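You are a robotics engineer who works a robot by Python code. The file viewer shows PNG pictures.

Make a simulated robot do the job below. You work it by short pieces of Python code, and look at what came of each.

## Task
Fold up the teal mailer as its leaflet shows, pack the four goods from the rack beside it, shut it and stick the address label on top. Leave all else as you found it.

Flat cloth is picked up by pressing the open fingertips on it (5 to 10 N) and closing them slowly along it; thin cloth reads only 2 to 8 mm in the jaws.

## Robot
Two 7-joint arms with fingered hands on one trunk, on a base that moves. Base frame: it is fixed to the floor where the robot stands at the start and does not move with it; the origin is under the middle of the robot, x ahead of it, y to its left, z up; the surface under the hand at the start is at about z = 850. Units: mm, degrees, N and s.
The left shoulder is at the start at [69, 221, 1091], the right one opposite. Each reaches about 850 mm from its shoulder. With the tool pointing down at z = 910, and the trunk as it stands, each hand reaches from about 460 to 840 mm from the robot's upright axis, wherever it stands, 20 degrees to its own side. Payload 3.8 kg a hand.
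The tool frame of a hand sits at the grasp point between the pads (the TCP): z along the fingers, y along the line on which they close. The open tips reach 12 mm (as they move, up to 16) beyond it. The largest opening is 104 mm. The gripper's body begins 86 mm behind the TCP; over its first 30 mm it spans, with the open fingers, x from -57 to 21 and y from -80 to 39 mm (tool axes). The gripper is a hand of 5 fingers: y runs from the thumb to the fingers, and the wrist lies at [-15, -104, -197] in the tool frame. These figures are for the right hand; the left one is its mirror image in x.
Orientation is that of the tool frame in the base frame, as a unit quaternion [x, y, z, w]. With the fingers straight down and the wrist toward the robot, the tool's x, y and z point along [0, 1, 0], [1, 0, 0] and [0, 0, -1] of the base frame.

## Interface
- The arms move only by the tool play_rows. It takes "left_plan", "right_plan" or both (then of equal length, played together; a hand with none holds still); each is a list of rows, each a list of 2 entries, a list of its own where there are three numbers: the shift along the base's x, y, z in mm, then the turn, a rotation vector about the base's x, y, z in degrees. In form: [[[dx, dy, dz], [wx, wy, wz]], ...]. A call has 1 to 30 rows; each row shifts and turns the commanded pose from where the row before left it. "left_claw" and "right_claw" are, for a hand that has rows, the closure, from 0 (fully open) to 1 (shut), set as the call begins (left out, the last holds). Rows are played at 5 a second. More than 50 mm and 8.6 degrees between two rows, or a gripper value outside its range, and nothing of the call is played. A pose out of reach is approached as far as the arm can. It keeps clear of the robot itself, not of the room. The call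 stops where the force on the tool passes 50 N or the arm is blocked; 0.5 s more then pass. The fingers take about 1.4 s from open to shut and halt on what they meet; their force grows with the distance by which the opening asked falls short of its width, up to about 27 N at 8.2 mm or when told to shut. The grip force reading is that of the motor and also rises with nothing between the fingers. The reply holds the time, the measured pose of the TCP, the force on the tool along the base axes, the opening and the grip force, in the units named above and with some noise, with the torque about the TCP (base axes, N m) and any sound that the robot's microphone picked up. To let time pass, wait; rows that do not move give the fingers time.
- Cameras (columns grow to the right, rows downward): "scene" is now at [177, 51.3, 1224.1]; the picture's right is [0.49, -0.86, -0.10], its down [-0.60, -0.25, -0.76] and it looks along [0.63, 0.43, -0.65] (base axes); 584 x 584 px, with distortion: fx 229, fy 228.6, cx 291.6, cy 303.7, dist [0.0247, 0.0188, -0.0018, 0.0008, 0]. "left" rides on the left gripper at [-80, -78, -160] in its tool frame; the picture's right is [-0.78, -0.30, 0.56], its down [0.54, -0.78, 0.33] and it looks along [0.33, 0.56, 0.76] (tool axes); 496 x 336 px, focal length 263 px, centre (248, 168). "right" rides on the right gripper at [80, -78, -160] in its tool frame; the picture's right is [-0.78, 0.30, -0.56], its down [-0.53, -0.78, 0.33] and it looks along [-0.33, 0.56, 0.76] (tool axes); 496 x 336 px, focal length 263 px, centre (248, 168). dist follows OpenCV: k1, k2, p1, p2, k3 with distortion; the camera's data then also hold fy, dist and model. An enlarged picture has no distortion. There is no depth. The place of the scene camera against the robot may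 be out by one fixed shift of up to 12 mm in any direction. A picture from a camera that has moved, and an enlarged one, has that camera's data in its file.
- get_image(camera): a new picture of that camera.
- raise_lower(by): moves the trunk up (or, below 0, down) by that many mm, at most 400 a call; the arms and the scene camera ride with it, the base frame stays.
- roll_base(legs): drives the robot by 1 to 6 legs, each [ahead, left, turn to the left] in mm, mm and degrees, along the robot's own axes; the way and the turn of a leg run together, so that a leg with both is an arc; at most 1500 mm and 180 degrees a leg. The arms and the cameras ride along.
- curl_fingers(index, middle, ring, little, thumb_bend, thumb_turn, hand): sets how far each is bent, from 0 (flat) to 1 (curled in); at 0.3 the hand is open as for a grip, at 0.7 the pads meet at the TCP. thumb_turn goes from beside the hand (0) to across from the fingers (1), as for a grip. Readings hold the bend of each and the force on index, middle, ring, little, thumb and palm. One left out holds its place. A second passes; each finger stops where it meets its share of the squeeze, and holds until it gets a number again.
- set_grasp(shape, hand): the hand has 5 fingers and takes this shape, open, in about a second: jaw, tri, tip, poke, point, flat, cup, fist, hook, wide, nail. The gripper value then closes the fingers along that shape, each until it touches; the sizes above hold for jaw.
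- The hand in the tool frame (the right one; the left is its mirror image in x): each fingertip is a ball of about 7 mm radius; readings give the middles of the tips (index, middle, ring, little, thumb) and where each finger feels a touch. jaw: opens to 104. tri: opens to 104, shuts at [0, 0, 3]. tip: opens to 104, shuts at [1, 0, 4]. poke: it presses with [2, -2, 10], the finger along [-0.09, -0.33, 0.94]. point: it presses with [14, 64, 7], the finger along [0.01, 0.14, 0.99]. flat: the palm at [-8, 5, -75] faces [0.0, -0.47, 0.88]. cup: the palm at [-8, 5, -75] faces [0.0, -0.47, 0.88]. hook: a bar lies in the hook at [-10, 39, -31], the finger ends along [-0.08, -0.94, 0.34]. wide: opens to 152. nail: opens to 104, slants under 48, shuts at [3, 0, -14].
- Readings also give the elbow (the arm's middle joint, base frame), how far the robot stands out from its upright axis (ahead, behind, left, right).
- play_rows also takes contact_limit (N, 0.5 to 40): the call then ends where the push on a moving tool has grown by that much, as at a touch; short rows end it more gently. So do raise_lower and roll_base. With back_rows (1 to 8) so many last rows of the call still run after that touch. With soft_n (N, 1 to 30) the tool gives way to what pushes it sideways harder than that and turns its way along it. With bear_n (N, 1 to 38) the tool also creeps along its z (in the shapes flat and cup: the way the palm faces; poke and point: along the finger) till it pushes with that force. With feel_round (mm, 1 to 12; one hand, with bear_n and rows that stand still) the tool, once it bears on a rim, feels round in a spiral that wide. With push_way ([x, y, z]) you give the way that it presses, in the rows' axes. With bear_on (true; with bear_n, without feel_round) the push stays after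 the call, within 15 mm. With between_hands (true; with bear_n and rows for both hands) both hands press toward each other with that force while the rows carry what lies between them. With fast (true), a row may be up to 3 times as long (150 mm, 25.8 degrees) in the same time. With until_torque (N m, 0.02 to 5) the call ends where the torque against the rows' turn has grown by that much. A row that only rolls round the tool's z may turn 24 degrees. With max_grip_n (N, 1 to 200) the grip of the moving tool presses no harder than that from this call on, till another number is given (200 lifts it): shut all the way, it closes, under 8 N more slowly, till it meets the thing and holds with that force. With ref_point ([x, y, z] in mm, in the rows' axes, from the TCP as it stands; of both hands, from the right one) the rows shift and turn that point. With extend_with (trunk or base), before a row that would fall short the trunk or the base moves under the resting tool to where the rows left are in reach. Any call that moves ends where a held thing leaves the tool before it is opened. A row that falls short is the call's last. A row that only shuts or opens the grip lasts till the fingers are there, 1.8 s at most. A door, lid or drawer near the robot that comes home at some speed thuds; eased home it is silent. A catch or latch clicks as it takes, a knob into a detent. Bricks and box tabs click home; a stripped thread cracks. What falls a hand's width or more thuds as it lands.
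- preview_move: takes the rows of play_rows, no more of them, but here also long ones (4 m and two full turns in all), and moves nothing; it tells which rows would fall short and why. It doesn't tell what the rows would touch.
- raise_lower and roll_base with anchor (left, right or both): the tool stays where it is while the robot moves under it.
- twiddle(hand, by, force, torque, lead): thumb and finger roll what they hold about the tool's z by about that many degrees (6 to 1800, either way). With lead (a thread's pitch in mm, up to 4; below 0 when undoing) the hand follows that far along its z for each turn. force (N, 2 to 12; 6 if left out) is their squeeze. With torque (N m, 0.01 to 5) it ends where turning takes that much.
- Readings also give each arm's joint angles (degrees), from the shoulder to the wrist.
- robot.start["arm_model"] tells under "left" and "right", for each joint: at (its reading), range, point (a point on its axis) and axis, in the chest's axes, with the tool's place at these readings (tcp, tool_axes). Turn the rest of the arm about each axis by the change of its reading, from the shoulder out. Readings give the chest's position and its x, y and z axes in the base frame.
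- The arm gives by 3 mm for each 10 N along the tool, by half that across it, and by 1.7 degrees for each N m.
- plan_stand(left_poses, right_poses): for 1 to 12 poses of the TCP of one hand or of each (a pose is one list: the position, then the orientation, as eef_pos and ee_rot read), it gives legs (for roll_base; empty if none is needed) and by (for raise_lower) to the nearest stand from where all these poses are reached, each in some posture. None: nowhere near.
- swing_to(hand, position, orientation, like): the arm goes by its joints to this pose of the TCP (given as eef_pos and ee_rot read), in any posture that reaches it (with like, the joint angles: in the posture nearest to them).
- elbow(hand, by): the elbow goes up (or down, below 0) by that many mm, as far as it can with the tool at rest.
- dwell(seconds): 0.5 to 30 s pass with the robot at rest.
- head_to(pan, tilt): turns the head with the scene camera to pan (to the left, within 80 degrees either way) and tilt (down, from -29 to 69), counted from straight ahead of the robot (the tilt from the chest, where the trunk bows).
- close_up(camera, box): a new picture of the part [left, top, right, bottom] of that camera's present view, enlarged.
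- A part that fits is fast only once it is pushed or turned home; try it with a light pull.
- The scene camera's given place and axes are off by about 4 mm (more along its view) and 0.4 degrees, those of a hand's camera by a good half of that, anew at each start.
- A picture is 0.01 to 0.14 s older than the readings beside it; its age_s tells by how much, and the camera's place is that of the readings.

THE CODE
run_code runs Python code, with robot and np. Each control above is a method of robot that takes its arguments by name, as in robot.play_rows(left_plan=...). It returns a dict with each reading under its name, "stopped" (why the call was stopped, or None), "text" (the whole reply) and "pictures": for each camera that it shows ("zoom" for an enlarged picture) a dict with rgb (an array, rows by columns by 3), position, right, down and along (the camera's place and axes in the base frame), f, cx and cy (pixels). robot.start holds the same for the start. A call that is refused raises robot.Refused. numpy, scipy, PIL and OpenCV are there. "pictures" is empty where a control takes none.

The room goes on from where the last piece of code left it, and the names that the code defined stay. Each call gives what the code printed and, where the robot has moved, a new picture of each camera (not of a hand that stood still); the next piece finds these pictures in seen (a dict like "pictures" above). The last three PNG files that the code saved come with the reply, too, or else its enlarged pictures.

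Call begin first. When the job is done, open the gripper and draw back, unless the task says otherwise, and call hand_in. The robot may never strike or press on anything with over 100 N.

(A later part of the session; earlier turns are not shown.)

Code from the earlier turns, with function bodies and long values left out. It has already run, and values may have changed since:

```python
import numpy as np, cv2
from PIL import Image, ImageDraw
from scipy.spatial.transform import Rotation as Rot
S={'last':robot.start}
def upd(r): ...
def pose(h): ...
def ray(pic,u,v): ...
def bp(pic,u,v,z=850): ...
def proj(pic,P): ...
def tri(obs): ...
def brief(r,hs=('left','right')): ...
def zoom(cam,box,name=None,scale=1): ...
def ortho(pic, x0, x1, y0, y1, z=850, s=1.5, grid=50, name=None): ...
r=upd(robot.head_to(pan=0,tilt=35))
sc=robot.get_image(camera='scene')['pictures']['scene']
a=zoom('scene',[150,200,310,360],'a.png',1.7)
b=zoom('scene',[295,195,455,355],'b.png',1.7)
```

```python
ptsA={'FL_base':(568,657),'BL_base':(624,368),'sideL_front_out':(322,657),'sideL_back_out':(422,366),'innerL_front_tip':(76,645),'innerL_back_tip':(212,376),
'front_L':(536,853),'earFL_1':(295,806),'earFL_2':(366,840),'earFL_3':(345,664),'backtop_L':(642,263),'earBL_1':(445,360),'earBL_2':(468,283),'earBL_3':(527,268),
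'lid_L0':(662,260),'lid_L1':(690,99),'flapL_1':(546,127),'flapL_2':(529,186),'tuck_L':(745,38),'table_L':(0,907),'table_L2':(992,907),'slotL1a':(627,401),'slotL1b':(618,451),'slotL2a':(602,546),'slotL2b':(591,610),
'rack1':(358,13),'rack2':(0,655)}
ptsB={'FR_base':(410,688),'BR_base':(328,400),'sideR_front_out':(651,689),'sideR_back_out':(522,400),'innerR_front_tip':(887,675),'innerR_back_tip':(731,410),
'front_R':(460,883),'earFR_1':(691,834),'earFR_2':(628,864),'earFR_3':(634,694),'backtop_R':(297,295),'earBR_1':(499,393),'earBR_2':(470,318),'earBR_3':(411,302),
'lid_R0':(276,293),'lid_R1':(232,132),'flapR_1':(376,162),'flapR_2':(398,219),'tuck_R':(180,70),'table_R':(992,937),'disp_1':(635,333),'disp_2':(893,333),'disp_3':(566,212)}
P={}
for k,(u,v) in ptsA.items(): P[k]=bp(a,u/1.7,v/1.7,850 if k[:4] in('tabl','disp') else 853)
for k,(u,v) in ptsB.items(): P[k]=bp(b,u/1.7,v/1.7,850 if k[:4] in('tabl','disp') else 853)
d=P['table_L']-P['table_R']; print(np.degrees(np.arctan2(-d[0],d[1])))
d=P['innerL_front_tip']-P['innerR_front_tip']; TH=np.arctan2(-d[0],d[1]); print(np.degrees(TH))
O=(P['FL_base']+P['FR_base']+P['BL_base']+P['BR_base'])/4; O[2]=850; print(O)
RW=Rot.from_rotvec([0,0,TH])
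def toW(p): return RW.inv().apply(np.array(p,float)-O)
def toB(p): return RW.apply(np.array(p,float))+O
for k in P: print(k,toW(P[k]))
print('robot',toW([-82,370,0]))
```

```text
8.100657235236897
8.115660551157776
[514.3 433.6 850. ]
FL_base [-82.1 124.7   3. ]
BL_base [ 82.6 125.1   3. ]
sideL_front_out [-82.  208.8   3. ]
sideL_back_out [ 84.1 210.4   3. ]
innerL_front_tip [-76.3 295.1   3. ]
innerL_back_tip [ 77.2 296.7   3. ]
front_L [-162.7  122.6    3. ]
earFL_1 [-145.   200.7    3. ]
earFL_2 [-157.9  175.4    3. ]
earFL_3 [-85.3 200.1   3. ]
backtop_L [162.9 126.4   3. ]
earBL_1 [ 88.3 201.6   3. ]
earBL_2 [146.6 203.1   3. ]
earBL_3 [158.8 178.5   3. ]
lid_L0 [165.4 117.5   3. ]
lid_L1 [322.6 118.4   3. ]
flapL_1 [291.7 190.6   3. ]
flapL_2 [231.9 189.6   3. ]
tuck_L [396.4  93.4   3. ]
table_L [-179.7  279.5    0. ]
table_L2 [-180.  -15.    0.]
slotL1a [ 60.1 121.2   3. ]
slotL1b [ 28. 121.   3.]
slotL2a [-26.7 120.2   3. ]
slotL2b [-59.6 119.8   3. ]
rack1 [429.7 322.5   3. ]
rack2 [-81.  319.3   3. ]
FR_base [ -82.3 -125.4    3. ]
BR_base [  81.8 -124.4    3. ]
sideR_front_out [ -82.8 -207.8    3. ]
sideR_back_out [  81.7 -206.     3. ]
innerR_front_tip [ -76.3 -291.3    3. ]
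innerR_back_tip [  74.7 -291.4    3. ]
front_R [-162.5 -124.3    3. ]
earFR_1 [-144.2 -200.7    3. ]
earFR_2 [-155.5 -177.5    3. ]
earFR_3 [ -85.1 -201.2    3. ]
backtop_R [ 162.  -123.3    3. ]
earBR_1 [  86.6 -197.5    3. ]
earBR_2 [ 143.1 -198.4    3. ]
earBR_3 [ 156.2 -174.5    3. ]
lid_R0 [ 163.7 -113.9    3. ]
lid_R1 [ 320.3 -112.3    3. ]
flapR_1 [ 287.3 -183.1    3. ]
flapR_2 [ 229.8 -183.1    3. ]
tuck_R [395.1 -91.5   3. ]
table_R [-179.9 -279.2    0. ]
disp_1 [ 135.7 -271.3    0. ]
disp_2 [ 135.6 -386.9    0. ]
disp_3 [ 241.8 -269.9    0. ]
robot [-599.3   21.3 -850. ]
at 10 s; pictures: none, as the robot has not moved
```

```python
AM=robot.start['arm_model']
def fk(h,q):
    m=AM[h]; R=np.eye(3); t=np.zeros(3); pts=[];axs=[]
    for i in range(7):
        a=np.array(m['axis'][i]);a=a/np.linalg.norm(a); p=np.array(m['point'][i])
        pts.append(R@p+t); axs.append(R@a)
        Ri=Rot.from_rotvec(a*np.radians(q[i]-m['at'][i])).as_matrix()
        t=R@(p-Ri@p)+t; R=R@Ri
    return R@np.array(m['tcp'])+t, R@np.array(m['tool_axes']).T, np.array(pts), np.array(axs)
def chest():
    r=S['last']; return np.array(r['chest position']), np.array(r['chest axes']).T
for h in('left','right'):
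    p,R,pts,axs=fk(h,S['last'][h+'_joint angles']); c,C=chest()
    print(h,C@p+c,S['last'][h+'_eef_pos'],(C@pts.T).T+c,S['last'][h+'_elbow'])
FT={}
for bnd in [0,0.15,0.3,0.45,0.6,0.8,1.0]:
    r=upd(robot.curl_fingers(hand='right',index=bnd,middle=bnd,ring=bnd,little=bnd,thumb_bend=0,thumb_turn=0))
    FT[bnd]=r['right_fingertips']; print(bnd,r['right_bend'],r['right_fingertips'])
r=upd(robot.curl_fingers(hand='right',index=0,middle=0,ring=0,little=0))
for tt in [0,0.5,1.0]:
  for tb in [0,0.3,0.7,1.0]:
    r=upd(robot.curl_fingers(hand='right',thumb_bend=tb,thumb_turn=tt))
    print(tt,tb,r['right_bend'][4:],r['right_fingertips'][4])
for sh in ['point','poke','flat','hook','wide','tip','nail']:
    r=upd(robot.set_grasp(shape=sh,hand='right'))
    print(sh,r['right_bend'],r['right_fingertips'],r['right_grip_width'])
```

```text
left [ 210.5  855.5 1054.2] [211.8, 855.3, 1054.1] [[ -33.3  529.4 1091.3]
 [ -43.1  597.7 1091.3]
 [ -55.2  673.4 1049.2]
 [ -67.8  864.5  971.6]
 [  -8.6  881.4 1061.5]
 [ 105.3  855.6 1251.6]
 [ 137.9  860.3 1207.6]] [-69.3, 864.8, 969.7]
right [ 426.9  159.9 1094.8] [427.2, 159.7, 1094.2] [[   9.6  228.2 1091.3]
 [  19.3  159.9 1091.3]
 [  57.7   81.2 1090.6]
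 [ 168.5  -92.4 1107.1]
 [ 233.4  -33.6 1172.1]
 [ 325.5  130.2 1292. ]
 [ 358.4  134.9 1248.1]] [168.8, -88.1, 1108.3]
0 [0.2, 0.05, 0.0, 0.19, 0.05, 0.69] [[9.2, 71.8, -3.1], [-10.9, 98.5, -14.5], [-33.3, 97.6, -24.2], [-49.3, 63.8, -23.8], [45.1, -78.3, -15.4]]
0.15 [0.15, 0.15, 0.15, 0.16, 0.04, 0.32] [[8.9, 79.7, -8.1], [-9.8, 85.0, -3.1], [-30.5, 79.9, -9.3], [-48.2, 66.3, -26.6], [90.1, -64.8, -50.3]]
0.3 [0.3, 0.3, 0.3, 0.29, 0.02, 0.02] [[6.1, 59.6, 2.6], [-11.1, 60.1, 3.8], [-27.1, 60.0, -0.1], [-43.7, 56.1, -18.5], [107.3, -46.7, -86.4]]
0.45 [0.39, 0.45, 0.44, 0.44, 0.01, 0.0] [[4.8, 47.5, 5.1], [-10.1, 40.0, 4.4], [-28.5, 41.2, 0.8], [-42.3, 41.8, -13.1], [107.0, -45.8, -90.3]]
0.6 [0.6, 0.6, 0.6, 0.45, 0.01, 0.0] [[5.5, 20.1, 3.3], [-11.3, 20.6, 4.6], [-27.7, 21.1, 0.9], [-44.9, 40.1, -12.6], [107.0, -45.8, -90.3]]
0.8 [0.79, 0.8, 0.79, 0.62, 0.01, 0.0] [[5.0, -11.2, -11.9], [-9.8, -10.1, -16.2], [-25.4, -10.8, -18.3], [-40.7, 14.5, -9.5], [107.0, -45.8, -90.3]]
1.0 [0.88, 0.92, 0.92, 0.72, 0.01, 0.0] [[4.0, -18.3, -32.2], [-10.5, -17.5, -43.1], [-23.4, -22.0, -48.2], [-39.6, 0.1, -11.6], [107.0, -45.8, -90.3]]
0 0 [0.01, 0.0] [107.0, -45.8, -90.3]
0 0.3 [0.34, 0.02] [107.7, -29.7, -79.7]
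0 0.7 [0.34, 0.17] [91.9, 14.7, -59.6]
0 1.0 [0.97, 0.27] [54.6, 40.4, -50.2]
0.5 0 [0.08, 0.42] [75.6, -68.8, -32.3]
0.5 0.3 [0.31, 0.51] [71.4, -56.1, -21.4]
0.5 0.7 [0.05, 0.47] [63.6, -17.9, -10.7]
0.5 1.0 [0.92, 0.27] [40.1, 29.4, -27.0]
1.0 0 [0.07, 0.41] [76.1, -68.7, -32.7]
1.0 0.3 [0.32, 0.92] [13.0, -61.1, 0.8]
1.0 0.7 [0.32, 1.0] [-2.0, -16.0, 5.2]
1.0 1.0 [0.77, 0.86] [5.0, 16.2, -3.8]
point [0.28, 0.99, 0.98, 0.97, 0.96, 0.62] [[14.0, 64.1, -1.9], [-8.9, -6.8, -56.1], [-25.0, -9.8, -59.5], [-36.2, -10.5, -61.3], [17.5, 32.1, -26.1]] 0.3
poke [0.67, 0.9, 0.93, 0.93, 1.0, 0.95] [[2.3, 6.2, 5.2], [-9.5, -3.0, -41.4], [-25.1, -6.2, -51.7], [-38.6, -8.4, -56.2], [10.6, 0.9, -39.4]] 0.3
flat [0.01, 0.03, 0.05, 0.13, 0.33, 0.12] [[10.7, 95.2, -21.9], [-9.5, 103.7, -15.0], [-31.6, 92.2, -19.3], [-56.8, 67.9, -28.8], [43.2, 55.9, -47.6]] 96.2
hook [0.59, 0.51, 0.54, 0.61, 0.74, 0.11] [[6.9, 33.2, -15.5], [-9.5, 38.4, -9.1], [-27.9, 34.1, -13.1], [-47.0, 26.5, -27.8], [48.5, 50.0, -41.4]] 40.2
wide [0.16, 0.18, 0.17, 0.02, 0.04, 0.81] [[5.6, 81.3, -13.7], [-11.1, 79.5, -12.3], [-27.6, 77.9, -13.9], [-46.5, 75.0, -34.6], [6.1, -79.0, -11.2]] 127.5
tip [0.31, 0.91, 0.92, 0.92, 0.26, 0.97] [[0.2, 58.6, 2.2], [-8.9, -2.9, -43.6], [-25.0, -6.7, -50.1], [-36.8, -8.6, -55.4], [1.1, -59.9, 0.6]] 91.9
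nail [0.31, 0.93, 0.95, 0.96, 0.3, 0.97] [[0.0, 58.3, 2.8], [-9.0, -4.1, -46.4], [-24.9, -7.7, -55.3], [-36.0, -8.2, -60.4], [0.4, -59.9, 1.9]] 96.8
at 43 s; pictures: scene, right
```

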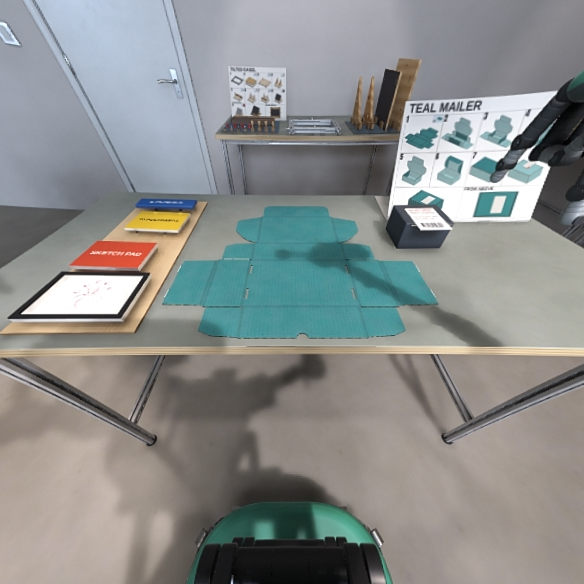

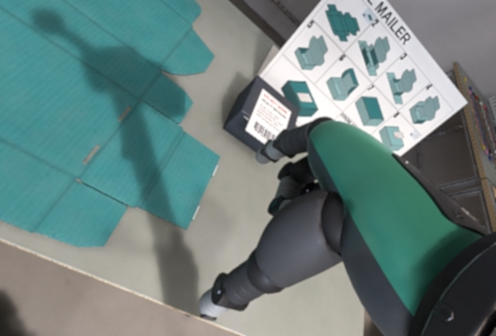

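```python
R0=Rot.from_matrix(np.array([[0,1,0],[1,0,0],[0,0,-1]]).T)
def ori(yaw=0,pitch=0,roll=0):
    return Rot.from_euler('z',yaw,degrees=True)*Rot.from_euler('y',-pitch,degrees=True)*Rot.from_euler('x',roll,degrees=True)*R0
def ypr(R):
    e=(R*R0.inv()).as_euler('ZYX',degrees=True); return np.array([e[0],-e[1],e[2]])
def poseW(h):
    p,R=pose(h); return toW(p), RW.inv()*R
def tipsW(h):
    p,R=poseW(h); return p+R.apply(np.array(S['last'][h+'_fingertips']))
def FW(h,r=None):
    r=r or S['last']; return RW.inv().apply(r[h+'_wrist_force'])
def st(hs=('left','right'),tips=True):
    r=S['last']; print('t',r['time_s'],'stopped:',r.get('stopped'))
    for h in hs:
        p,R=poseW(h)
        print(' ',h,'p',p,'ypr',ypr(R),'F',FW(h),'w',r[h+'_grip_width'],'ff',r[h+'_finger forces'],'q',np.round(r[h+'_joint angles']).astype(int).tolist())
        if tips: T=tipsW(h); print('     idx',T[0],'mid',T[1],'ring',T[2],'lit',T[3],'thumb',T[4])
def extra(r):
    skip=('time_s','left_','right_','trunk travel','robot x','stands out','chest ','head pan','right joints allow','left joints allow')
    for l in r['text'].split('\n'):
        if not l.startswith(skip) or 'touch' in l: print('   >',l)
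CMD={}
def cur(h):
    return CMD[h] if h in CMD else poseW(h)
def resync(*hs):
    for h in (hs or ('left','right')): CMD.pop(h,None)
def expand(wps,step,astep):
    # wps: dict hand-> list of (p,R,ref) ; p is where tool point ref goes. returns dict hand-> list of TCP poses
    hs=list(wps); n=len(wps[hs[0]]); out={h:[] for h in hs}; c={h:cur(h) for h in hs}
    for i in range(n):
        segs={};N=1
        for h in hs:
            w=wps[h][i]; p0,Ra=c[h]
            if w is None: w=(p0,Ra)
            Rb=w[1] if len(w)>1 and w[1] is not None else Ra
            ref=np.array(w[2],float) if len(w)>2 and w[2] is not None else np.zeros(3)
            a0=p0+Ra.apply(ref); a1=np.array(w[0],float); rv=(Rb*Ra.inv()).as_rotvec()
            ang=np.linalg.norm(rv)
            N=max(N,int(np.ceil(np.linalg.norm(a1-a0)/step-1e-6)),int(np.ceil(np.degrees(ang)/astep-1e-6)),int(np.ceil((np.linalg.norm(a1-a0)+ang*np.linalg.norm(ref))/48)))
            segs[h]=(a0,a1,Ra,rv,ref)
        for k in range(1,N+1):
            for h in hs:
                a0,a1,Ra,rv,ref=segs[h]; Rk=Rot.from_rotvec(rv*k/N)*Ra
                out[h].append((a0+(a1-a0)*k/N-Rk.apply(ref),Rk))
        for h in hs: c[h]=out[h][-1]
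    return out
def torows(h,poses,start=None):
    p0,Ra=start or cur(h); rows=[]
    for p,R in poses:
        rows.append([RW.apply(p-p0).tolist(),np.degrees(RW.apply((R*Ra.inv()).as_rotvec())).tolist()]); p0,Ra=p,R
    return rows
def go(left=None,right=None,step=30,astep=7,preview=False,quiet=False,hold=0,**kw):
    wps={h:(w if isinstance(w,list) else [w]) for h,w in(('left',left),('right',right)) if w is not None}
    ex=expand(wps,step,astep)
    for h in ex: ex[h]+= [ex[h][-1]]*hold
    n=len(next(iter(ex.values())))
    if preview:
        r=robot.preview_move(**{h+'_plan':torows(h,ex[h])[:30] for h in ex}); print(n,'rows',r['text']); return r
    for i in range(0,n,30):
        args={h+'_plan':torows(h,ex[h][i:i+30]) for h in ex}
        r=upd(robot.play_rows(**args,**kw))
        if not quiet: extra(r)
        if r['stopped'] or 'bear_n' in kw or 'soft_n' in kw:
            resync(*ex)
            if r['stopped']: break
        else:
            for h in ex:
                CMD[h]=ex[h][min(i+30,n)-1]
                e=np.linalg.norm(CMD[h][0]-poseW(h)[0]); ea=np.degrees((CMD[h][1]*poseW(h)[1].inv()).magnitude())
                if e>6 or ea>3: print('  !! off target',h,round(e,1),round(ea,1)); resync(h)
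    return r
from scipy.optimize import least_squares
def ik(h,p,R,q0=None,wq=0.02,cC=None):
    c,C=cC or chest(); pt=C.T@(toB(p)-c); Rt=C.T@(RW*R).as_matrix()
    rng=np.array(AM[h]['range']); q0=np.array(q0 if q0 is not None else S['last'][h+'_joint angles'],float)
    q0=np.clip(q0,rng[:,0]+3.01,rng[:,1]-3.01)
    def f(q):
        pp,RR,_,_=fk(h,q)
        return np.concatenate([(pp-pt),300*Rot.from_matrix(RR@Rt.T).as_rotvec(),wq*(q-q0)])
    s=least_squares(f,q0,bounds=(rng[:,0]+3,rng[:,1]-3))
    pts=fk(h,s.x)[2]
    return s.x,np.linalg.norm(s.fun[:6]),toW((C@pts.T).T+c)
st()
r=go(right=([-100,-60,240],ori(70,0,0)),preview=True)
```

```text
t 42.6 stopped: None
  left p [-240.   460.2  204.1] ypr [ 0.1  0.1 -0.1] F [-0.1 -0.3 -0.2] w 103.8 ff [0.0, 0.0, 0.1, 0.0, 0.0, 0.0] q [10, 61, 55, 126, 78, -113, 12]
     idx [-181.3  453.8  201. ] mid [-181.   471.4  200.5] ring [-180.7  488.4  204.1] lit [-182.6  503.6  222.5] thumb [-299.2  460.1  202.4]
  right p [-124.9 -258.7  244.2] ypr [-0.1 -0.   0. ] F [-0.4  0.1 -0.7] w 96.8 ff [0.1, 0.0, 0.0, 0.0, 0.0, 0.0] q [100, 72, -51, 119, -99, 97, -138]
     idx [ -66.6 -258.8  241.4] mid [-129.  -267.7  290.6] ring [-132.7 -283.6  299.5] lit [-133.2 -294.7  304.6] thumb [-184.8 -258.2  242.3]
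11 rows right hand would fall short: row 8, 9, 10, 11 (row 8: joint 7 at its end (1 is at the shoulder); short by 6.0 mm and 2.0 degrees; another posture of the arm reaches the last pose; with extend_with the robot looks for a place from which the rows are in reach)
right fingertips at the last pose, as now bent (base frame): [[436.0, 417.0, 1088.0], [432.0, 354.0, 1137.0], [447.0, 348.0, 1145.0], [458.0, 345.0, 1151.0], [412.0, 301.0, 1088.0]]
at 45 s; pictures: scene
```

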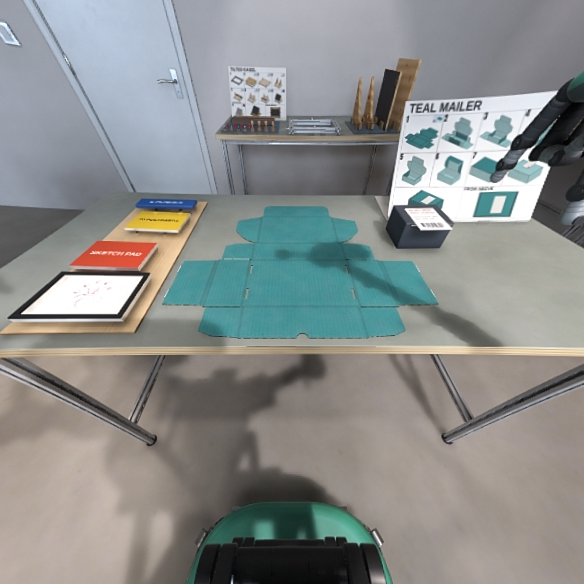

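```python
rs=np.random.RandomState(0)
def ikall(h,p,R,n=25,cC=None):
    rng=np.array(AM[h]['range']); sols=[]
    for i in range(n):
        q0=rng[:,0]+rs.rand(7)*(rng[:,1]-rng[:,0])
        q,e,pts=ik(h,p,R,q0,wq=0.002,cC=cC)
        if e<2: sols.append((np.min(np.minimum(q-rng[:,0],rng[:,1]-q)),q,pts[3]))
    sols.sort(key=lambda s:-s[0]); return sols
for h,sg in(('right',-1),('left',1)):
  for p,o in [([0,sg*60,40],(0,0,0)),([0,sg*60,40],(-sg*45,20,0))]:
    print(h,p,o)
    for m,q,el in ikall(h,p,ori(*o))[:8]: print('   ',round(m),np.round(q),el)
```

```text
right [0, -60, 40] (0, 0, 0)
    40 [ 103.   37.  -92.  101. -124.   73. -111.] [-278.5 -354.4  244.2]
    33 [  90.   36.  -76.  101. -131.   81. -117.] [-280.3 -350.2  194.7]
    28 [ 79.  33. -63. 101.  41. -87.  57.] [-284.5 -337.2  152. ]
    25 [  79.   33.  -63.  101. -139.   87. -123.] [-284.5 -337.2  152.1]
    18 [ 60.  19. -38. 101.  22. -97.  40.] [-303.2 -276.9   69.5]
    17 [ 58.  16. -35. 101.  18. -98.  37.] [-306.7 -265.4   60.4]
    15 [  54.   10.  -29.  101.   11. -100.   31.] [-315.1 -237.6   43.3]
    14 [ 136.   25. -133.  101. -103.   48.  -99.] [-291.7 -305.9  378.9]
right [0, -60, 40] (45, 20, 0)
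    39 [ 51.  38. -34. 105.  60. -57.  -5.] [-356.2 -366.5   71. ]
    39 [ 48.  34. -29. 105.  58. -61.  -8.] [-358.7 -350.8   54.8]
    39 [ 67.  49. -55. 105.  67. -45.   3.] [-347.3 -405.3  134.1]
    39 [ 76.  52. -68. 105.  70. -39.   6.] [-343.2 -415.3  165.3]
    39 [ 82.  54. -75. 105.  72. -36.   8.] [-341.  -418.7  182.3]
    39 [ 98.  54. -93. 105.  75. -28.  12.] [-335.6 -421.4  225.3]
    26 [ 39.   3.  -4. 105.  38. -83. -28.] [-370.4 -212.7   -5.6]
    17 [ 39.  -6.   2. 105.  32. -87. -35.] [-371.6 -172.4   -5. ]
left [0, 60, 40] (0, 0, 0)
    31 [ 88.  29. -75.  97.  46. -84.  64.] [-265.   357.9  185.8]
    30 [ 86.  28. -71.  97.  44. -85.  63.] [-266.3  355.   175. ]
    15 [  55.    4.  -31.   97.    7. -100.   32.] [-309.8  247.    45.7]
    14 [  52.   -3.  -25.   97.   -1. -101.   25.] [-322.3  215.5   34.2]
    13 [  70.   21.  -52.   97. -151.   94. -129.] [-279.9  322.2  108.2]
    3 [ 46. -20. -12.  97. -20. -97.   9.] [-353.6  135.6   30.7]
    3 [  62.   14.  -42.   97. -161.   98. -137.] [-292.7  290.4   73.8]
    3 [ 46. -20. -12.  97. -20. -97.   9.] [-353.6  135.6   30.7]
left [0, 60, 40] (-45, 20, 0)
    40 [ 57.  36. -43. 104.  56. -55.   2.] [-337.   397.    82.6]
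    40 [ 60.  38. -46. 104.  57. -53.   4.] [-334.9  404.2   92.8]
    40 [ 61.  39. -48. 104.  58. -52.   5.] [-333.7  408.    98.6]
    40 [ 72.  45. -62. 104.  62. -44.  11.] [-326.1  428.   139.9]
    39 [ 44.  16. -21. 104.  44. -71. -13.] [-355.8  314.    15.5]
    30 [ 41.   7. -13. 104.  38. -77. -20.] [-363.3  269.3    0.4]
    24 [ 114.   46. -113.  104. -113.   20. -148.] [-308.9  432.6  276.3]
    22 [ 124.   42. -125.  104. -116.   13. -138.] [-306.2  419.6  311.2]
at 45 s; pictures: none, as the robot has not moved
```

```python
def swing(h,p,R,like=None):
    if like is None: like=[70,40,-55,100,55,-60,20]
    q,e,pts=ik(h,p,R,like)
    print('ik',np.round(q),round(e,1),'elbow',pts[3])
    r=upd(robot.swing_to(hand=h,position=toB(p).tolist(),orientation=(RW*R).as_quat().tolist(),like=q.tolist()))
    resync(h); extra(r); return r
r=swing('right',[-180,-230,250],ori(45,20,0))
st(['right'])
```

```text
ik [  46.   47.   20.  127.   91. -101.   -1.] 0.0 elbow [-397.8 -419.9   96.1]
t 52.0 stopped: None
  right p [-179.3 -229.5  249. ] ypr [44.8 20.   0.3] F [0.5 0.  0.1] w 96.8 ff [0.0, 0.0, 0.0, 0.1, 0.0, 0.0] q [80, 103, -40, 128, 127, -54, -17]
     idx [-139.8 -190.3  266.3] mid [-186.8 -249.9  291.2] ring [-180.1 -265.8  298.2] lit [-173.9 -275.2  302.8] thumb [-219.1 -268.5  226.8]
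at 52 s; pictures: scene, right
```

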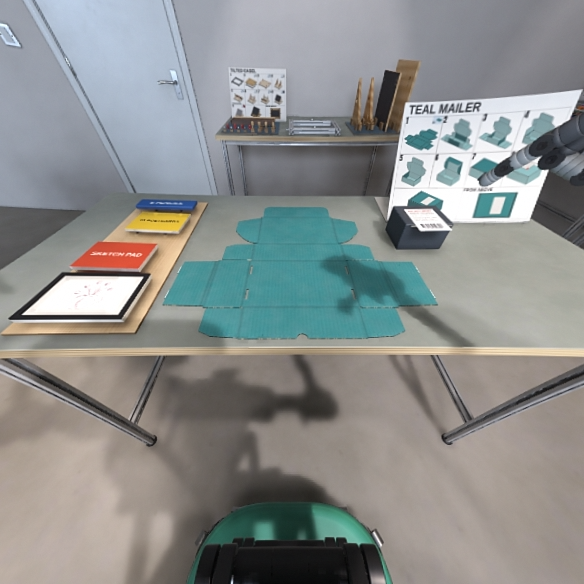

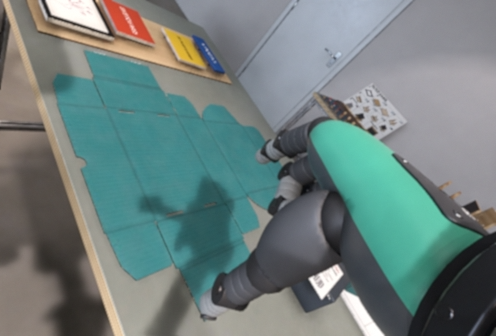

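```python
r=go(right=([-120,20,200],ori(90,0,0)),right_claw=0.6)
st(['right'])
def zoomW(P,half=60,name='a.png',scale=1.6,cam='scene'):
    pic=robot.get_image(camera=cam)['pictures'][cam]
    u,v=proj(pic,toB(P))[0]; H,W=pic['rgb'].shape[:2]
    hv=half*H/W
    u=np.clip(u,half,W-half); v=np.clip(v,hv,H-hv)
    return zoom(cam,[u-half,v-hv,u+half,v+hv],name,scale)
a=zoomW([-120,-20,260],130,'a.png')
b=zoomW([-120,20,210],45,'b.png')
```

```text
t 56.4 stopped: None
  right p [-120.5   18.4  201.4] ypr [90.5 -0.   0. ] F [-0.1  1.  -0.3] w 42.6 ff [0.0, 0.1, 0.0, 0.0, 0.0, 0.1] q [95, 28, -55, 94, 102, -89, -23]
     idx [-123.    46.3  216. ] mid [-111.    15.8  248.9] ring [-95.5  10.9 256.7] lit [-83.3  10.7 262.3] thumb [-121.2  -10.9  216.7]
at 56 s; pictures: scene, right, a.png, b.png
```

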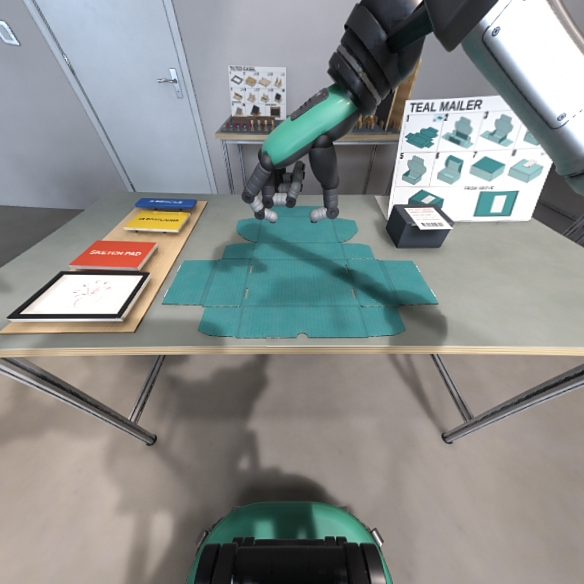

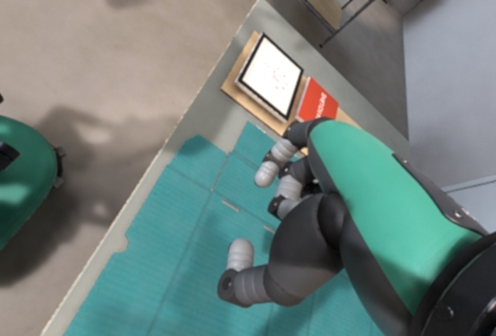

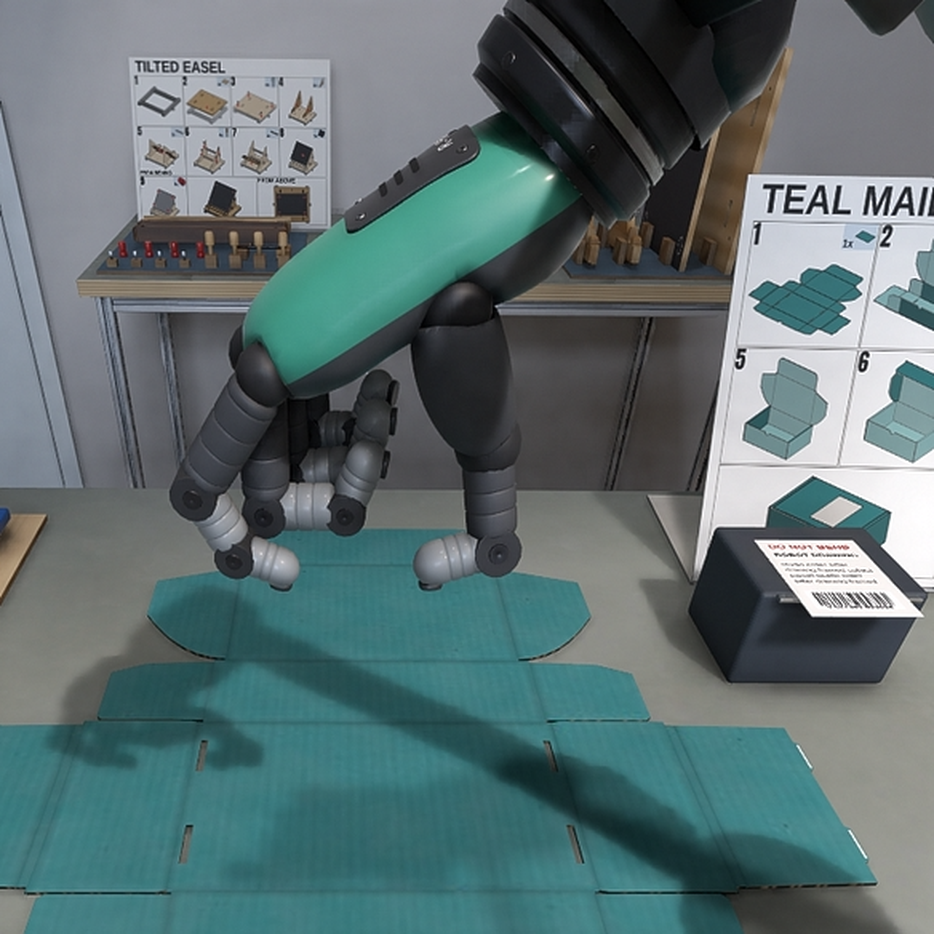

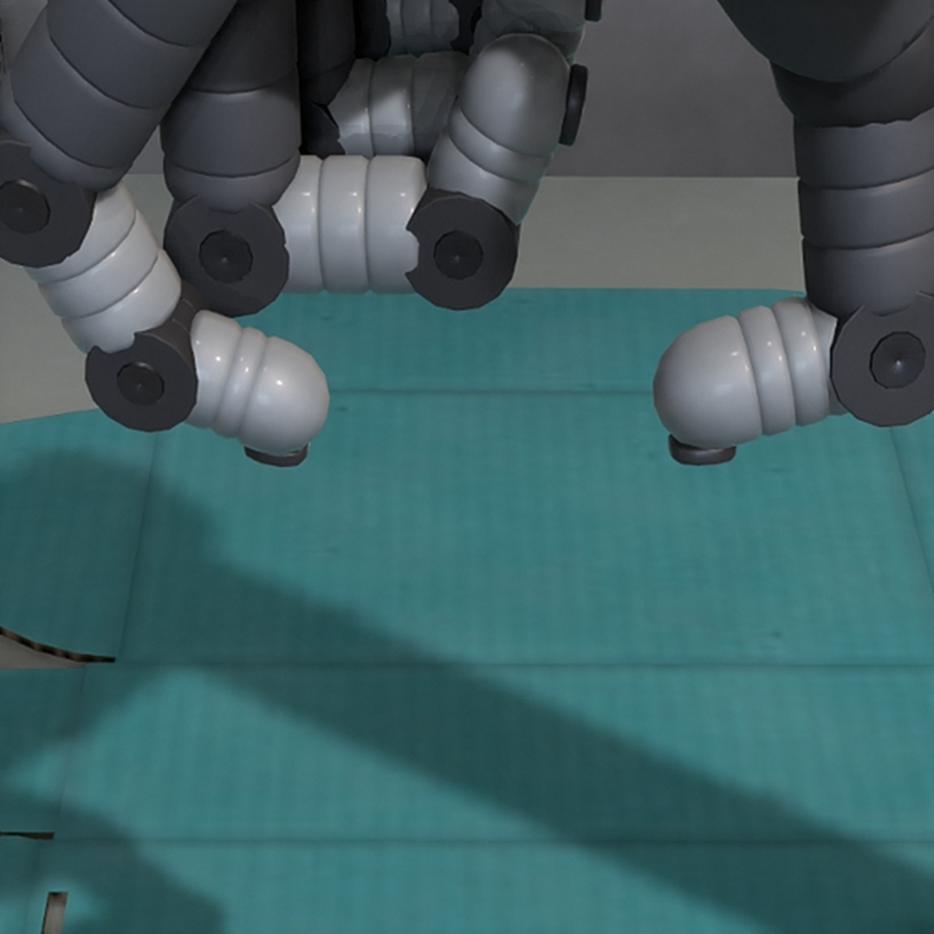

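```python
def toolview(h,name,x=5,yr=(-130,130),zr=(-220,30),s=2.2):
    pic=zoomW(poseW(h)[0]+[0,0,60],140,None)
    p,R=poseW(h)
    Wd=int((yr[1]-yr[0])*s);H=int((zr[1]-zr[0])*s)
    yy=yr[1]-(np.arange(Wd)+.5)/s; zz=zr[0]+(np.arange(H)+.5)/s
    Y,Z=np.meshgrid(yy,zz); Pt=np.stack([np.full(Y.size,x),Y.ravel(),Z.ravel()],1)
    uv=proj(pic,toB(p+R.apply(Pt))).astype(np.float32).reshape(H,Wd,2)
    im=Image.fromarray(cv2.remap(pic['rgb'],uv[...,0],uv[...,1],cv2.INTER_CUBIC)); d=ImageDraw.Draw(im,'RGBA')
    for y in range(-120,130,20): d.line([((yr[1]-y)*s,0),((yr[1]-y)*s,H)],fill=(255,255,0,60)); d.text(((yr[1]-y)*s,0),str(y),fill=(255,255,0))
    for z in range(-200,30,20): d.line([(0,(z-zr[0])*s),(Wd,(z-zr[0])*s)],fill=(255,255,0,60)); d.text((0,(z-zr[0])*s),str(z),fill=(255,255,0))
    for t in S['last'][h+'_fingertips']:
        u,v=(yr[1]-t[1])*s,(t[2]-zr[0])*s; d.ellipse([u-3,v-3,u+3,v+3],fill=(255,0,0))
    d.text((50,20),name,fill=(255,255,255))
    return im
ims=[]
for sh in ['point','flat','poke','jaw']:
    upd(robot.set_grasp(shape=sh,hand='right')); r=upd(robot.dwell(seconds=1.0))
    print(sh,r['right_bend'],r['right_fingertips']); ims.append(toolview('right',sh))
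def tile(ims,cols,name):
    w=max(i.width for i in ims);h=max(i.height for i in ims); rows=(len(ims)+cols-1)//cols
    T=Image.new('RGB',(w*cols,h*rows))
    for k,i in enumerate(ims): T.paste(i,((k%cols)*w,(k//cols)*h))
    T.save(name)
tile(ims,2,'a.png')
```

```text
point [0.29, 1.0, 1.0, 1.0, 0.99, 0.87] [[14.0, 62.9, -0.2], [-9.6, -6.8, -57.3], [-25.6, -9.8, -62.9], [-36.9, -9.9, -67.6], [18.3, 30.9, -26.8]]
flat [0.01, 0.01, 0.0, 0.0, 0.7, 0.0] [[10.4, 92.2, -20.7], [-11.1, 102.4, -15.1], [-33.8, 99.0, -24.9], [-54.7, 75.7, -35.8], [40.1, 56.9, -47.3]]
poke [0.71, 0.93, 0.95, 0.96, 1.0, 1.0] [[1.9, 0.7, 2.7], [-9.0, -4.0, -47.0], [-24.7, -7.0, -55.2], [-37.0, -9.1, -62.1], [7.3, -3.6, -41.3]]
jaw [0.33, 0.3, 0.3, 0.3, 0.34, 0.97] [[6.5, 54.0, 4.9], [-11.1, 58.6, 3.6], [-27.9, 59.1, 0.8], [-42.7, 56.9, -18.8], [-0.2, -60.0, 0.6]]
at 65 s; pictures: scene, right, a.png
```

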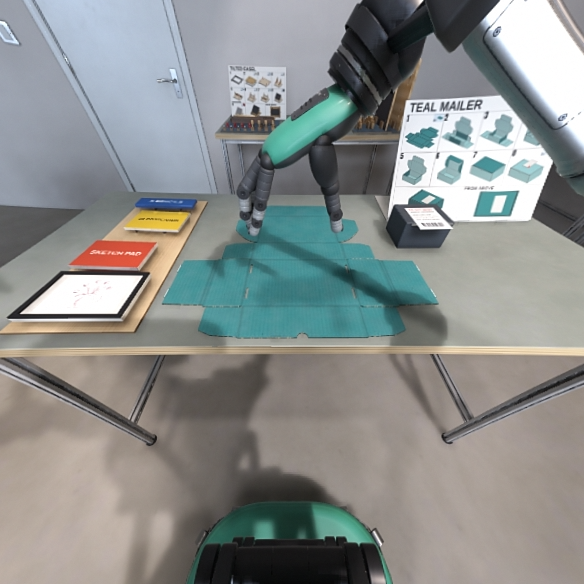

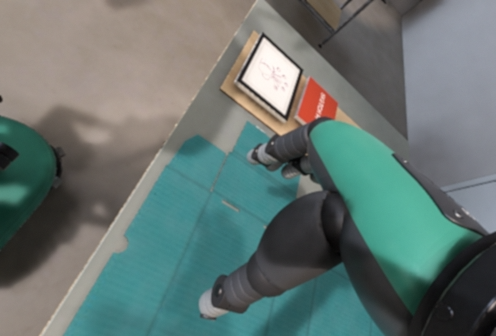

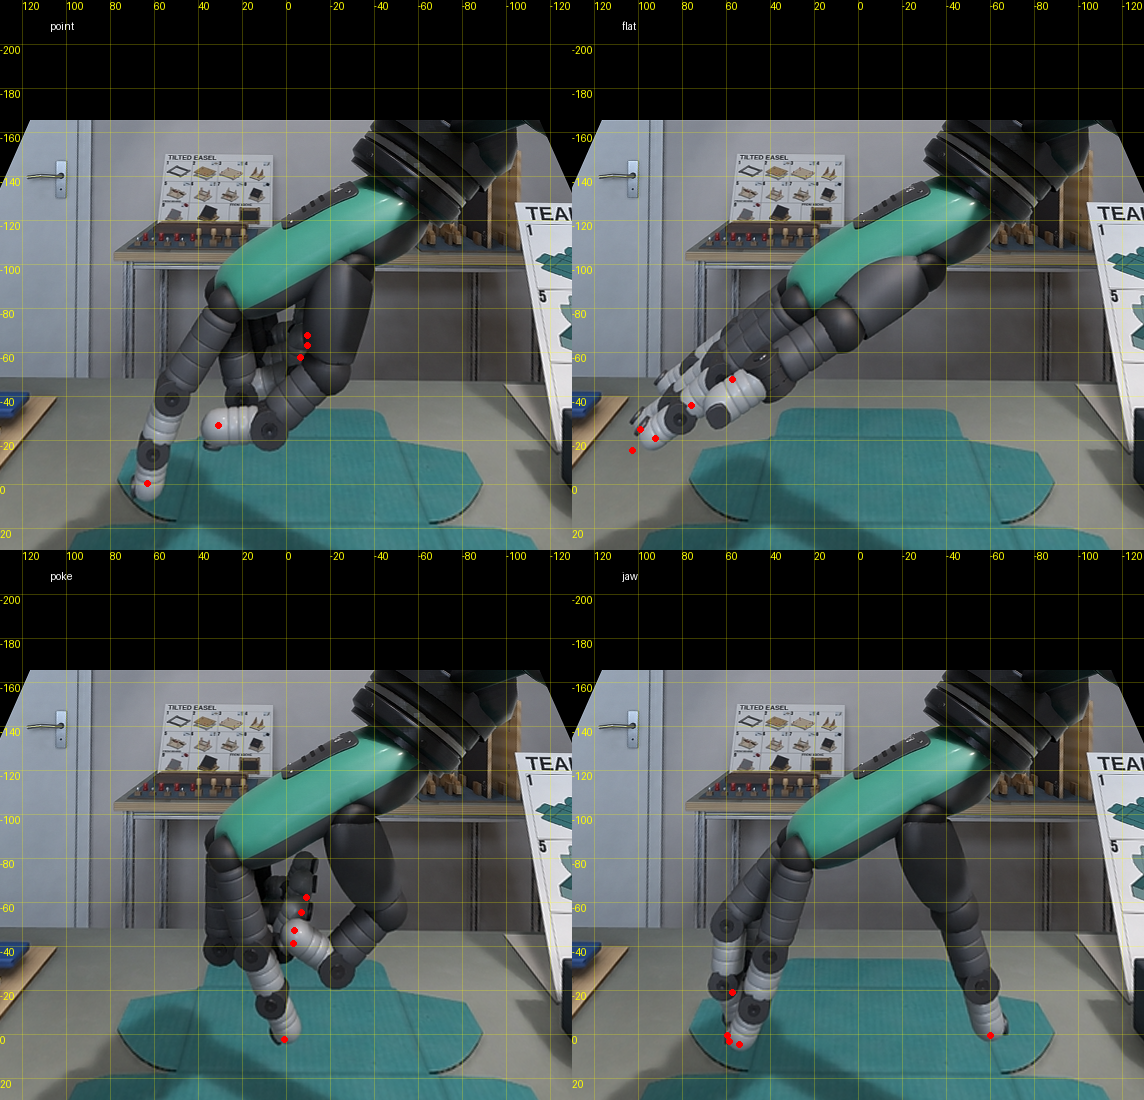

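```python
upd(robot.set_grasp(shape='poke',hand='right'))
r=go(right=[([-120,-60,150],ori(30,40,0)),([-100,-40,70],ori(20,75,0))],preview=True)
print(ik('right',[-100,-40,70],ori(20,75,0)))
```

```text
17 rows right hand would fall short: row 11, 12, 13, 14 (row 11: joint 4 at its end (1 is at the shoulder); short by 8.0 mm and 6.0 degrees; another posture of the arm reaches the last pose; with extend_with the robot looks for a place from which the rows are in reach)
right fingertips at the last pose, as now bent (base frame): [[423.0, 384.0, 924.0], [386.0, 352.0, 929.0], [386.0, 333.0, 929.0], [388.0, 321.0, 929.0], [383.0, 374.0, 931.0]]
(array([ -4.1,  20.9, -23.2, 128.2,  66.5,  13.5, -57.9]), np.float64(0.016990883022546543), array([[-528.2, -131.8,  240.1],
       [-528.2, -200.8,  240.1],
       [-550.9, -232.1,  161.5],
       [-578.7, -294.2,  -33.6],
       [-482.8, -242.3,  -35.4],
       [-299.3, -128.6,   20.2],
       [-251.3, -111.2,   40.8]]))
at 69 s; pictures: scene, right
```

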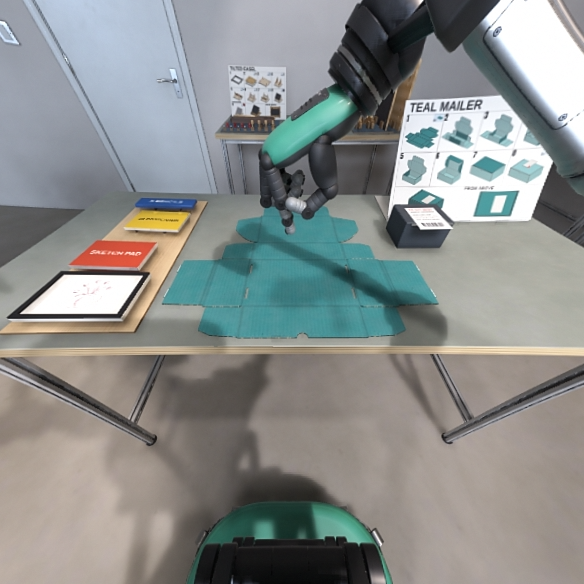

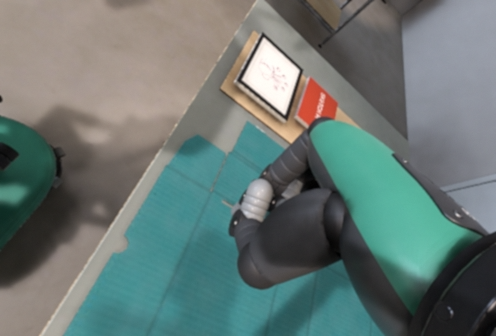

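```python
def pv(**kw):
    wps={h:(w if isinstance(w,list) else [w]) for h,w in kw.items() if h in('left','right') and w is not None}
    ex=expand(wps,kw.get('pstep',48),8.4); n=len(next(iter(ex.values())))
    idx=np.unique(np.linspace(0,n-1,min(n,30)).round().astype(int))
    r=robot.preview_move(**{h+'_plan':torows(h,[ex[h][i] for i in idx]) for h in ex})
    ok='short' not in r['text'] or 'none' in r['text'][:60]
    print('PV',len(idx),'rows:',' | '.join(l for l in r['text'].split('\n') if 'fingertips at' not in l)); return 'would fall short' not in r['text']
w=[([-40,-80,150],ori(30,35,0)),([-40,-90,75],ori(15,70,0))]
if pv(right=w):
    r=go(right=w); st(['right'])
    a=zoom('right',[0,0,330,224],'a.png',2.2)
```

```text
PV 14 rows: every row is in reach
t 72.6 stopped: None
  right p [-41.4 -90.1  76.5] ypr [15.5 70.  -0.9] F [-0.1  0.3 -0.8] w 0.0 ff [0.0, 0.1, 0.0, 0.1, 0.0, 0.0] q [8, 31, -23, 125, -70, -20, 91]
     idx [-39.3 -87.5  75.4] mid [ -83.1 -109.6   89.1] ring [ -87.4 -128.4   89.6] lit [ -91.5 -141.1   90.9] thumb [-81.  -93.3  87.1]
at 73 s; pictures: scene, right, a.png
```

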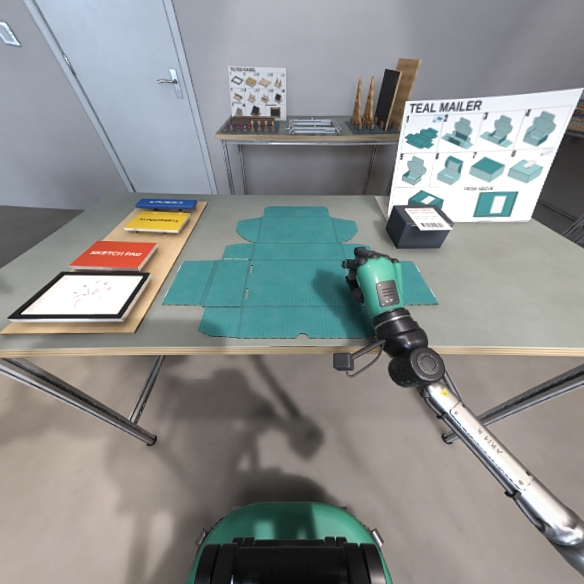

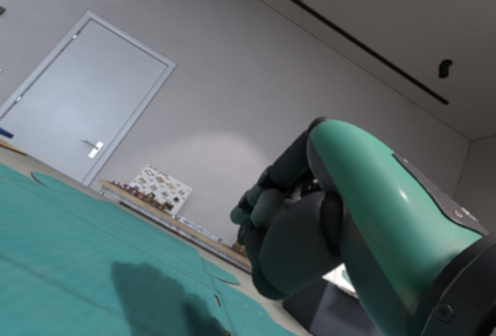

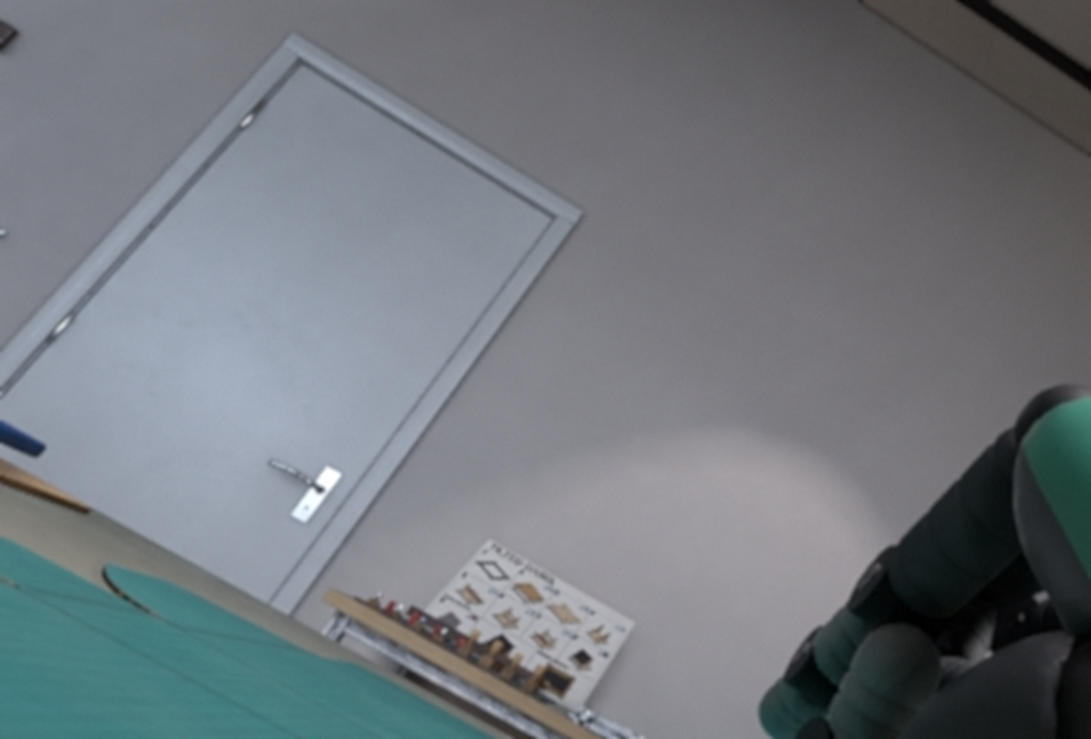

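```python
r=go(right=[([-40,-100,150],ori(30,35,0)),([-80,-180,150],ori(30,10,0))])
r=upd(robot.raise_lower(by=80)); resync(); print(r['chest position'],r['chest axes'],r['trunk travel left (down, up)'],r['robot x, y, heading'])
st()
w=[([-60,300,200],ori(-40,10,0)),([20,60,100],ori(-70,0,0))]
pv(left=w)
```

```text
[-77.5, 370.3, 1182.8] [[0.9842, 0.1402, -0.1084], [-0.141, 0.99, 0.0], [0.1073, 0.0153, 0.9941]] [-255.0, 201.0] [-82.1, 370.1, 8.1]
t 76.6 stopped: None
  left p [-239.8  461.2  283.1] ypr [-0.1 -0.2 -0.1] F [0.7 1.  0.1] w 103.8 ff [0.0, 0.0, 0.0, 0.0, 0.0, 0.1] q [15, 59, 44, 123, 72, -114, 10]
     idx [-181.2  454.6  279.7] mid [-180.8  472.2  279.1] ring [-180.5  489.2  282.8] lit [-182.2  504.4  301.2] thumb [-299.   461.2  281.8]
  right p [ -81.6 -180.   229.1] ypr [29.9  9.7 -0.4] F [ 0.4 -0.5  0.1] w 0.0 ff [0.0, 0.0, 0.0, 0.0, 0.0, 0.0] q [59, 61, -33, 117, 72, -73, 14]
     idx [ -82.2 -178.1  226.2] mid [ -87.6 -192.8  274.7] ring [ -82.7 -209.6  282.8] lit [ -79.3 -220.6  289.6] thumb [ -94.  -178.9  268.3]
PV 12 rows: every row is in reach
at 77 s; pictures: scene, right, left
```

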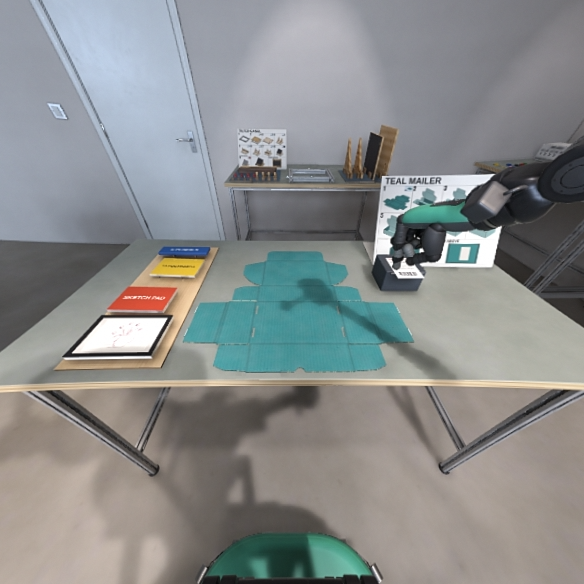

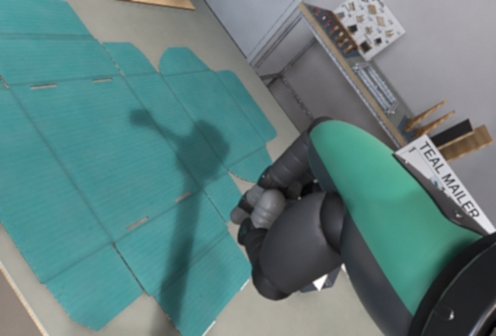

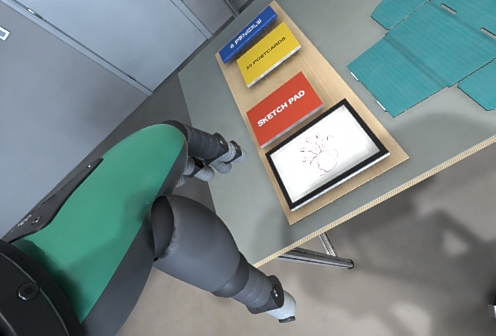

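```python
upd(robot.head_to(pan=0,tilt=42))
r=go(left=w,left_claw=0.4)
r=go(left=([20,60,30],ori(-70,0,0)))
st(['left'])
r=go(left=([20,60,5],None),step=2,contact_limit=4)
st(['left'])
r=upd(robot.dwell(seconds=0.6)); st(['left']); extra(r)
print(r['text'])
```

```text
t 83.2 stopped: None
  left p [20.  59.9 29.6] ypr [-69.7  -0.2   0.1] F [-0.   0.5 -0.6] w 62.3 ff [0.0, 0.1, 0.0, 0.0, 0.0, 0.0] q [63, 14, -43, 59, 68, -73, -45]
     idx [27.8 22.3 25.4] mid [44.  28.4 25.9] ring [59.  32.5 29.8] lit [73.  35.8 41.6] thumb [ 6.3 96.9 26.5]
   > left_touch: [[-9.7, 40.8, 12.3], [7.9, 38.1, 11.7], -, -, [-3.9, -44.4, 11.8]]
   > stopped in row 11 (left hand): the force on the tool changed by as much as was asked; the commanded pose now lies on the row's line, as far along as the tool got
t 86.0 stopped: stopped in row 11 (left hand): the force on the tool changed by as much as was asked; the commanded pose now lies on the row's line, as far along as the tool got
  left p [20.3 58.2 14.8] ypr [-70.2   0.2   0.2] F [1.1 0.7 1.2] w 63.3 ff [0.3, 0.4, 0.0, 0.1, 0.4, 0.0] q [62, 13, -42, 57, 68, -72, -47]
     idx [27.8 20.5 10.9] mid [44.2 25.4 10.4] ring [59.  30.4 15.3] lit [73.  33.7 27.2] thumb [ 6.9 95.7 12.2]
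t 86.6 stopped: None
  left p [19.6 58.9 15.6] ypr [-70.2   0.2   0.2] F [-0.1 -0.5  1.4] w 63.4 ff [0.1, 0.3, 0.0, 0.0, 0.5, 0.0] q [62, 13, -42, 57, 68, -72, -47]
     idx [27.1 21.2 11.7] mid [43.5 26.1 11.2] ring [58.3 31.1 16.1] lit [72.3 34.4 28. ] thumb [ 6.  96.4 12.2]
   > left_touch: [-, [7.0, 37.2, 12.8], -, -, [-3.7, -44.1, 13.0]]
time_s: 86.6
left_eef_pos: [525.4, 494.6, 865.6]
left_ee_rot: [0.971, 0.241, 0.002, 0.001]
left_wrist_force: [0.0, -0.5, 1.4]
left_mean force: [-0.05, -0.23, 0.58]
left_moment: [0.02, -0.02, 0.02]
left_grip_width: 63.4
left_gripper_force: 0.2
left_shape: jaw
left_bend: [0.46, 0.46, 0.46, 0.46, 0.46, 1.0]
left_finger forces: [0.1, 0.3, 0.0, 0.0, 0.5, 0.0]
left_fingertips: [[-5.7, 38.0, 4.0], [11.4, 38.9, 4.6], [27.1, 39.2, -0.3], [41.4, 40.9, -12.1], [-0.1, -39.9, 3.3]]
left_touch: [-, [7.0, 37.2, 12.8], -, -, [-3.7, -44.1, 13.0]]
left_joint angles: [61.9, 13.2, -42.4, 57.2, 67.7, -71.8, -46.9]
left_elbow: [171.4, 675.3, 1034.8]
right_eef_pos: [458.8, 243.8, 1081.0]
right_ee_rot: [0.437, 0.895, 0.078, 0.04]
right_wrist_force: [-0.4, 0.2, -0.4]
right_mean force: [0.35, -0.33, 0.11]
right_moment: [0.0, -0.02, 0.01]
right_grip_width: 0.0
right_gripper_force: 0.0
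right_shape: poke
right_bend: [0.71, 0.93, 0.95, 0.96, 1.0, 1.0]
right_finger forces: [0.0, 0.0, 0.0, 0.0, 0.1, 0.0]
right_fingertips: [[2.0, -0.1, 2.9], [-8.3, -3.7, -46.9], [-25.4, -6.4, -55.4], [-36.7, -7.7, -62.5], [6.9, -3.4, -40.4]]
right_joint angles: [58.0, 60.1, -31.8, 116.8, 71.3, -73.4, 14.1]
right_elbow: [164.0, -69.7, 1104.7]
trunk travel left (down, up): [-256.0, 200.0]
robot x, y, heading: [-82.0, 370.1, 8.1]
stands out: [684.0, 344.0, 348.0, 546.0]
chest position: [-80.0, 368.4, 1184.8]
chest axes: [[0.9844, 0.1402, -0.1061], [-0.141, 0.99, 0.0001], [0.1051, 0.0149, 0.9944]]
head pan, tilt: [-0.1, 41.9]
at 87 s; pictures: scene, left
```

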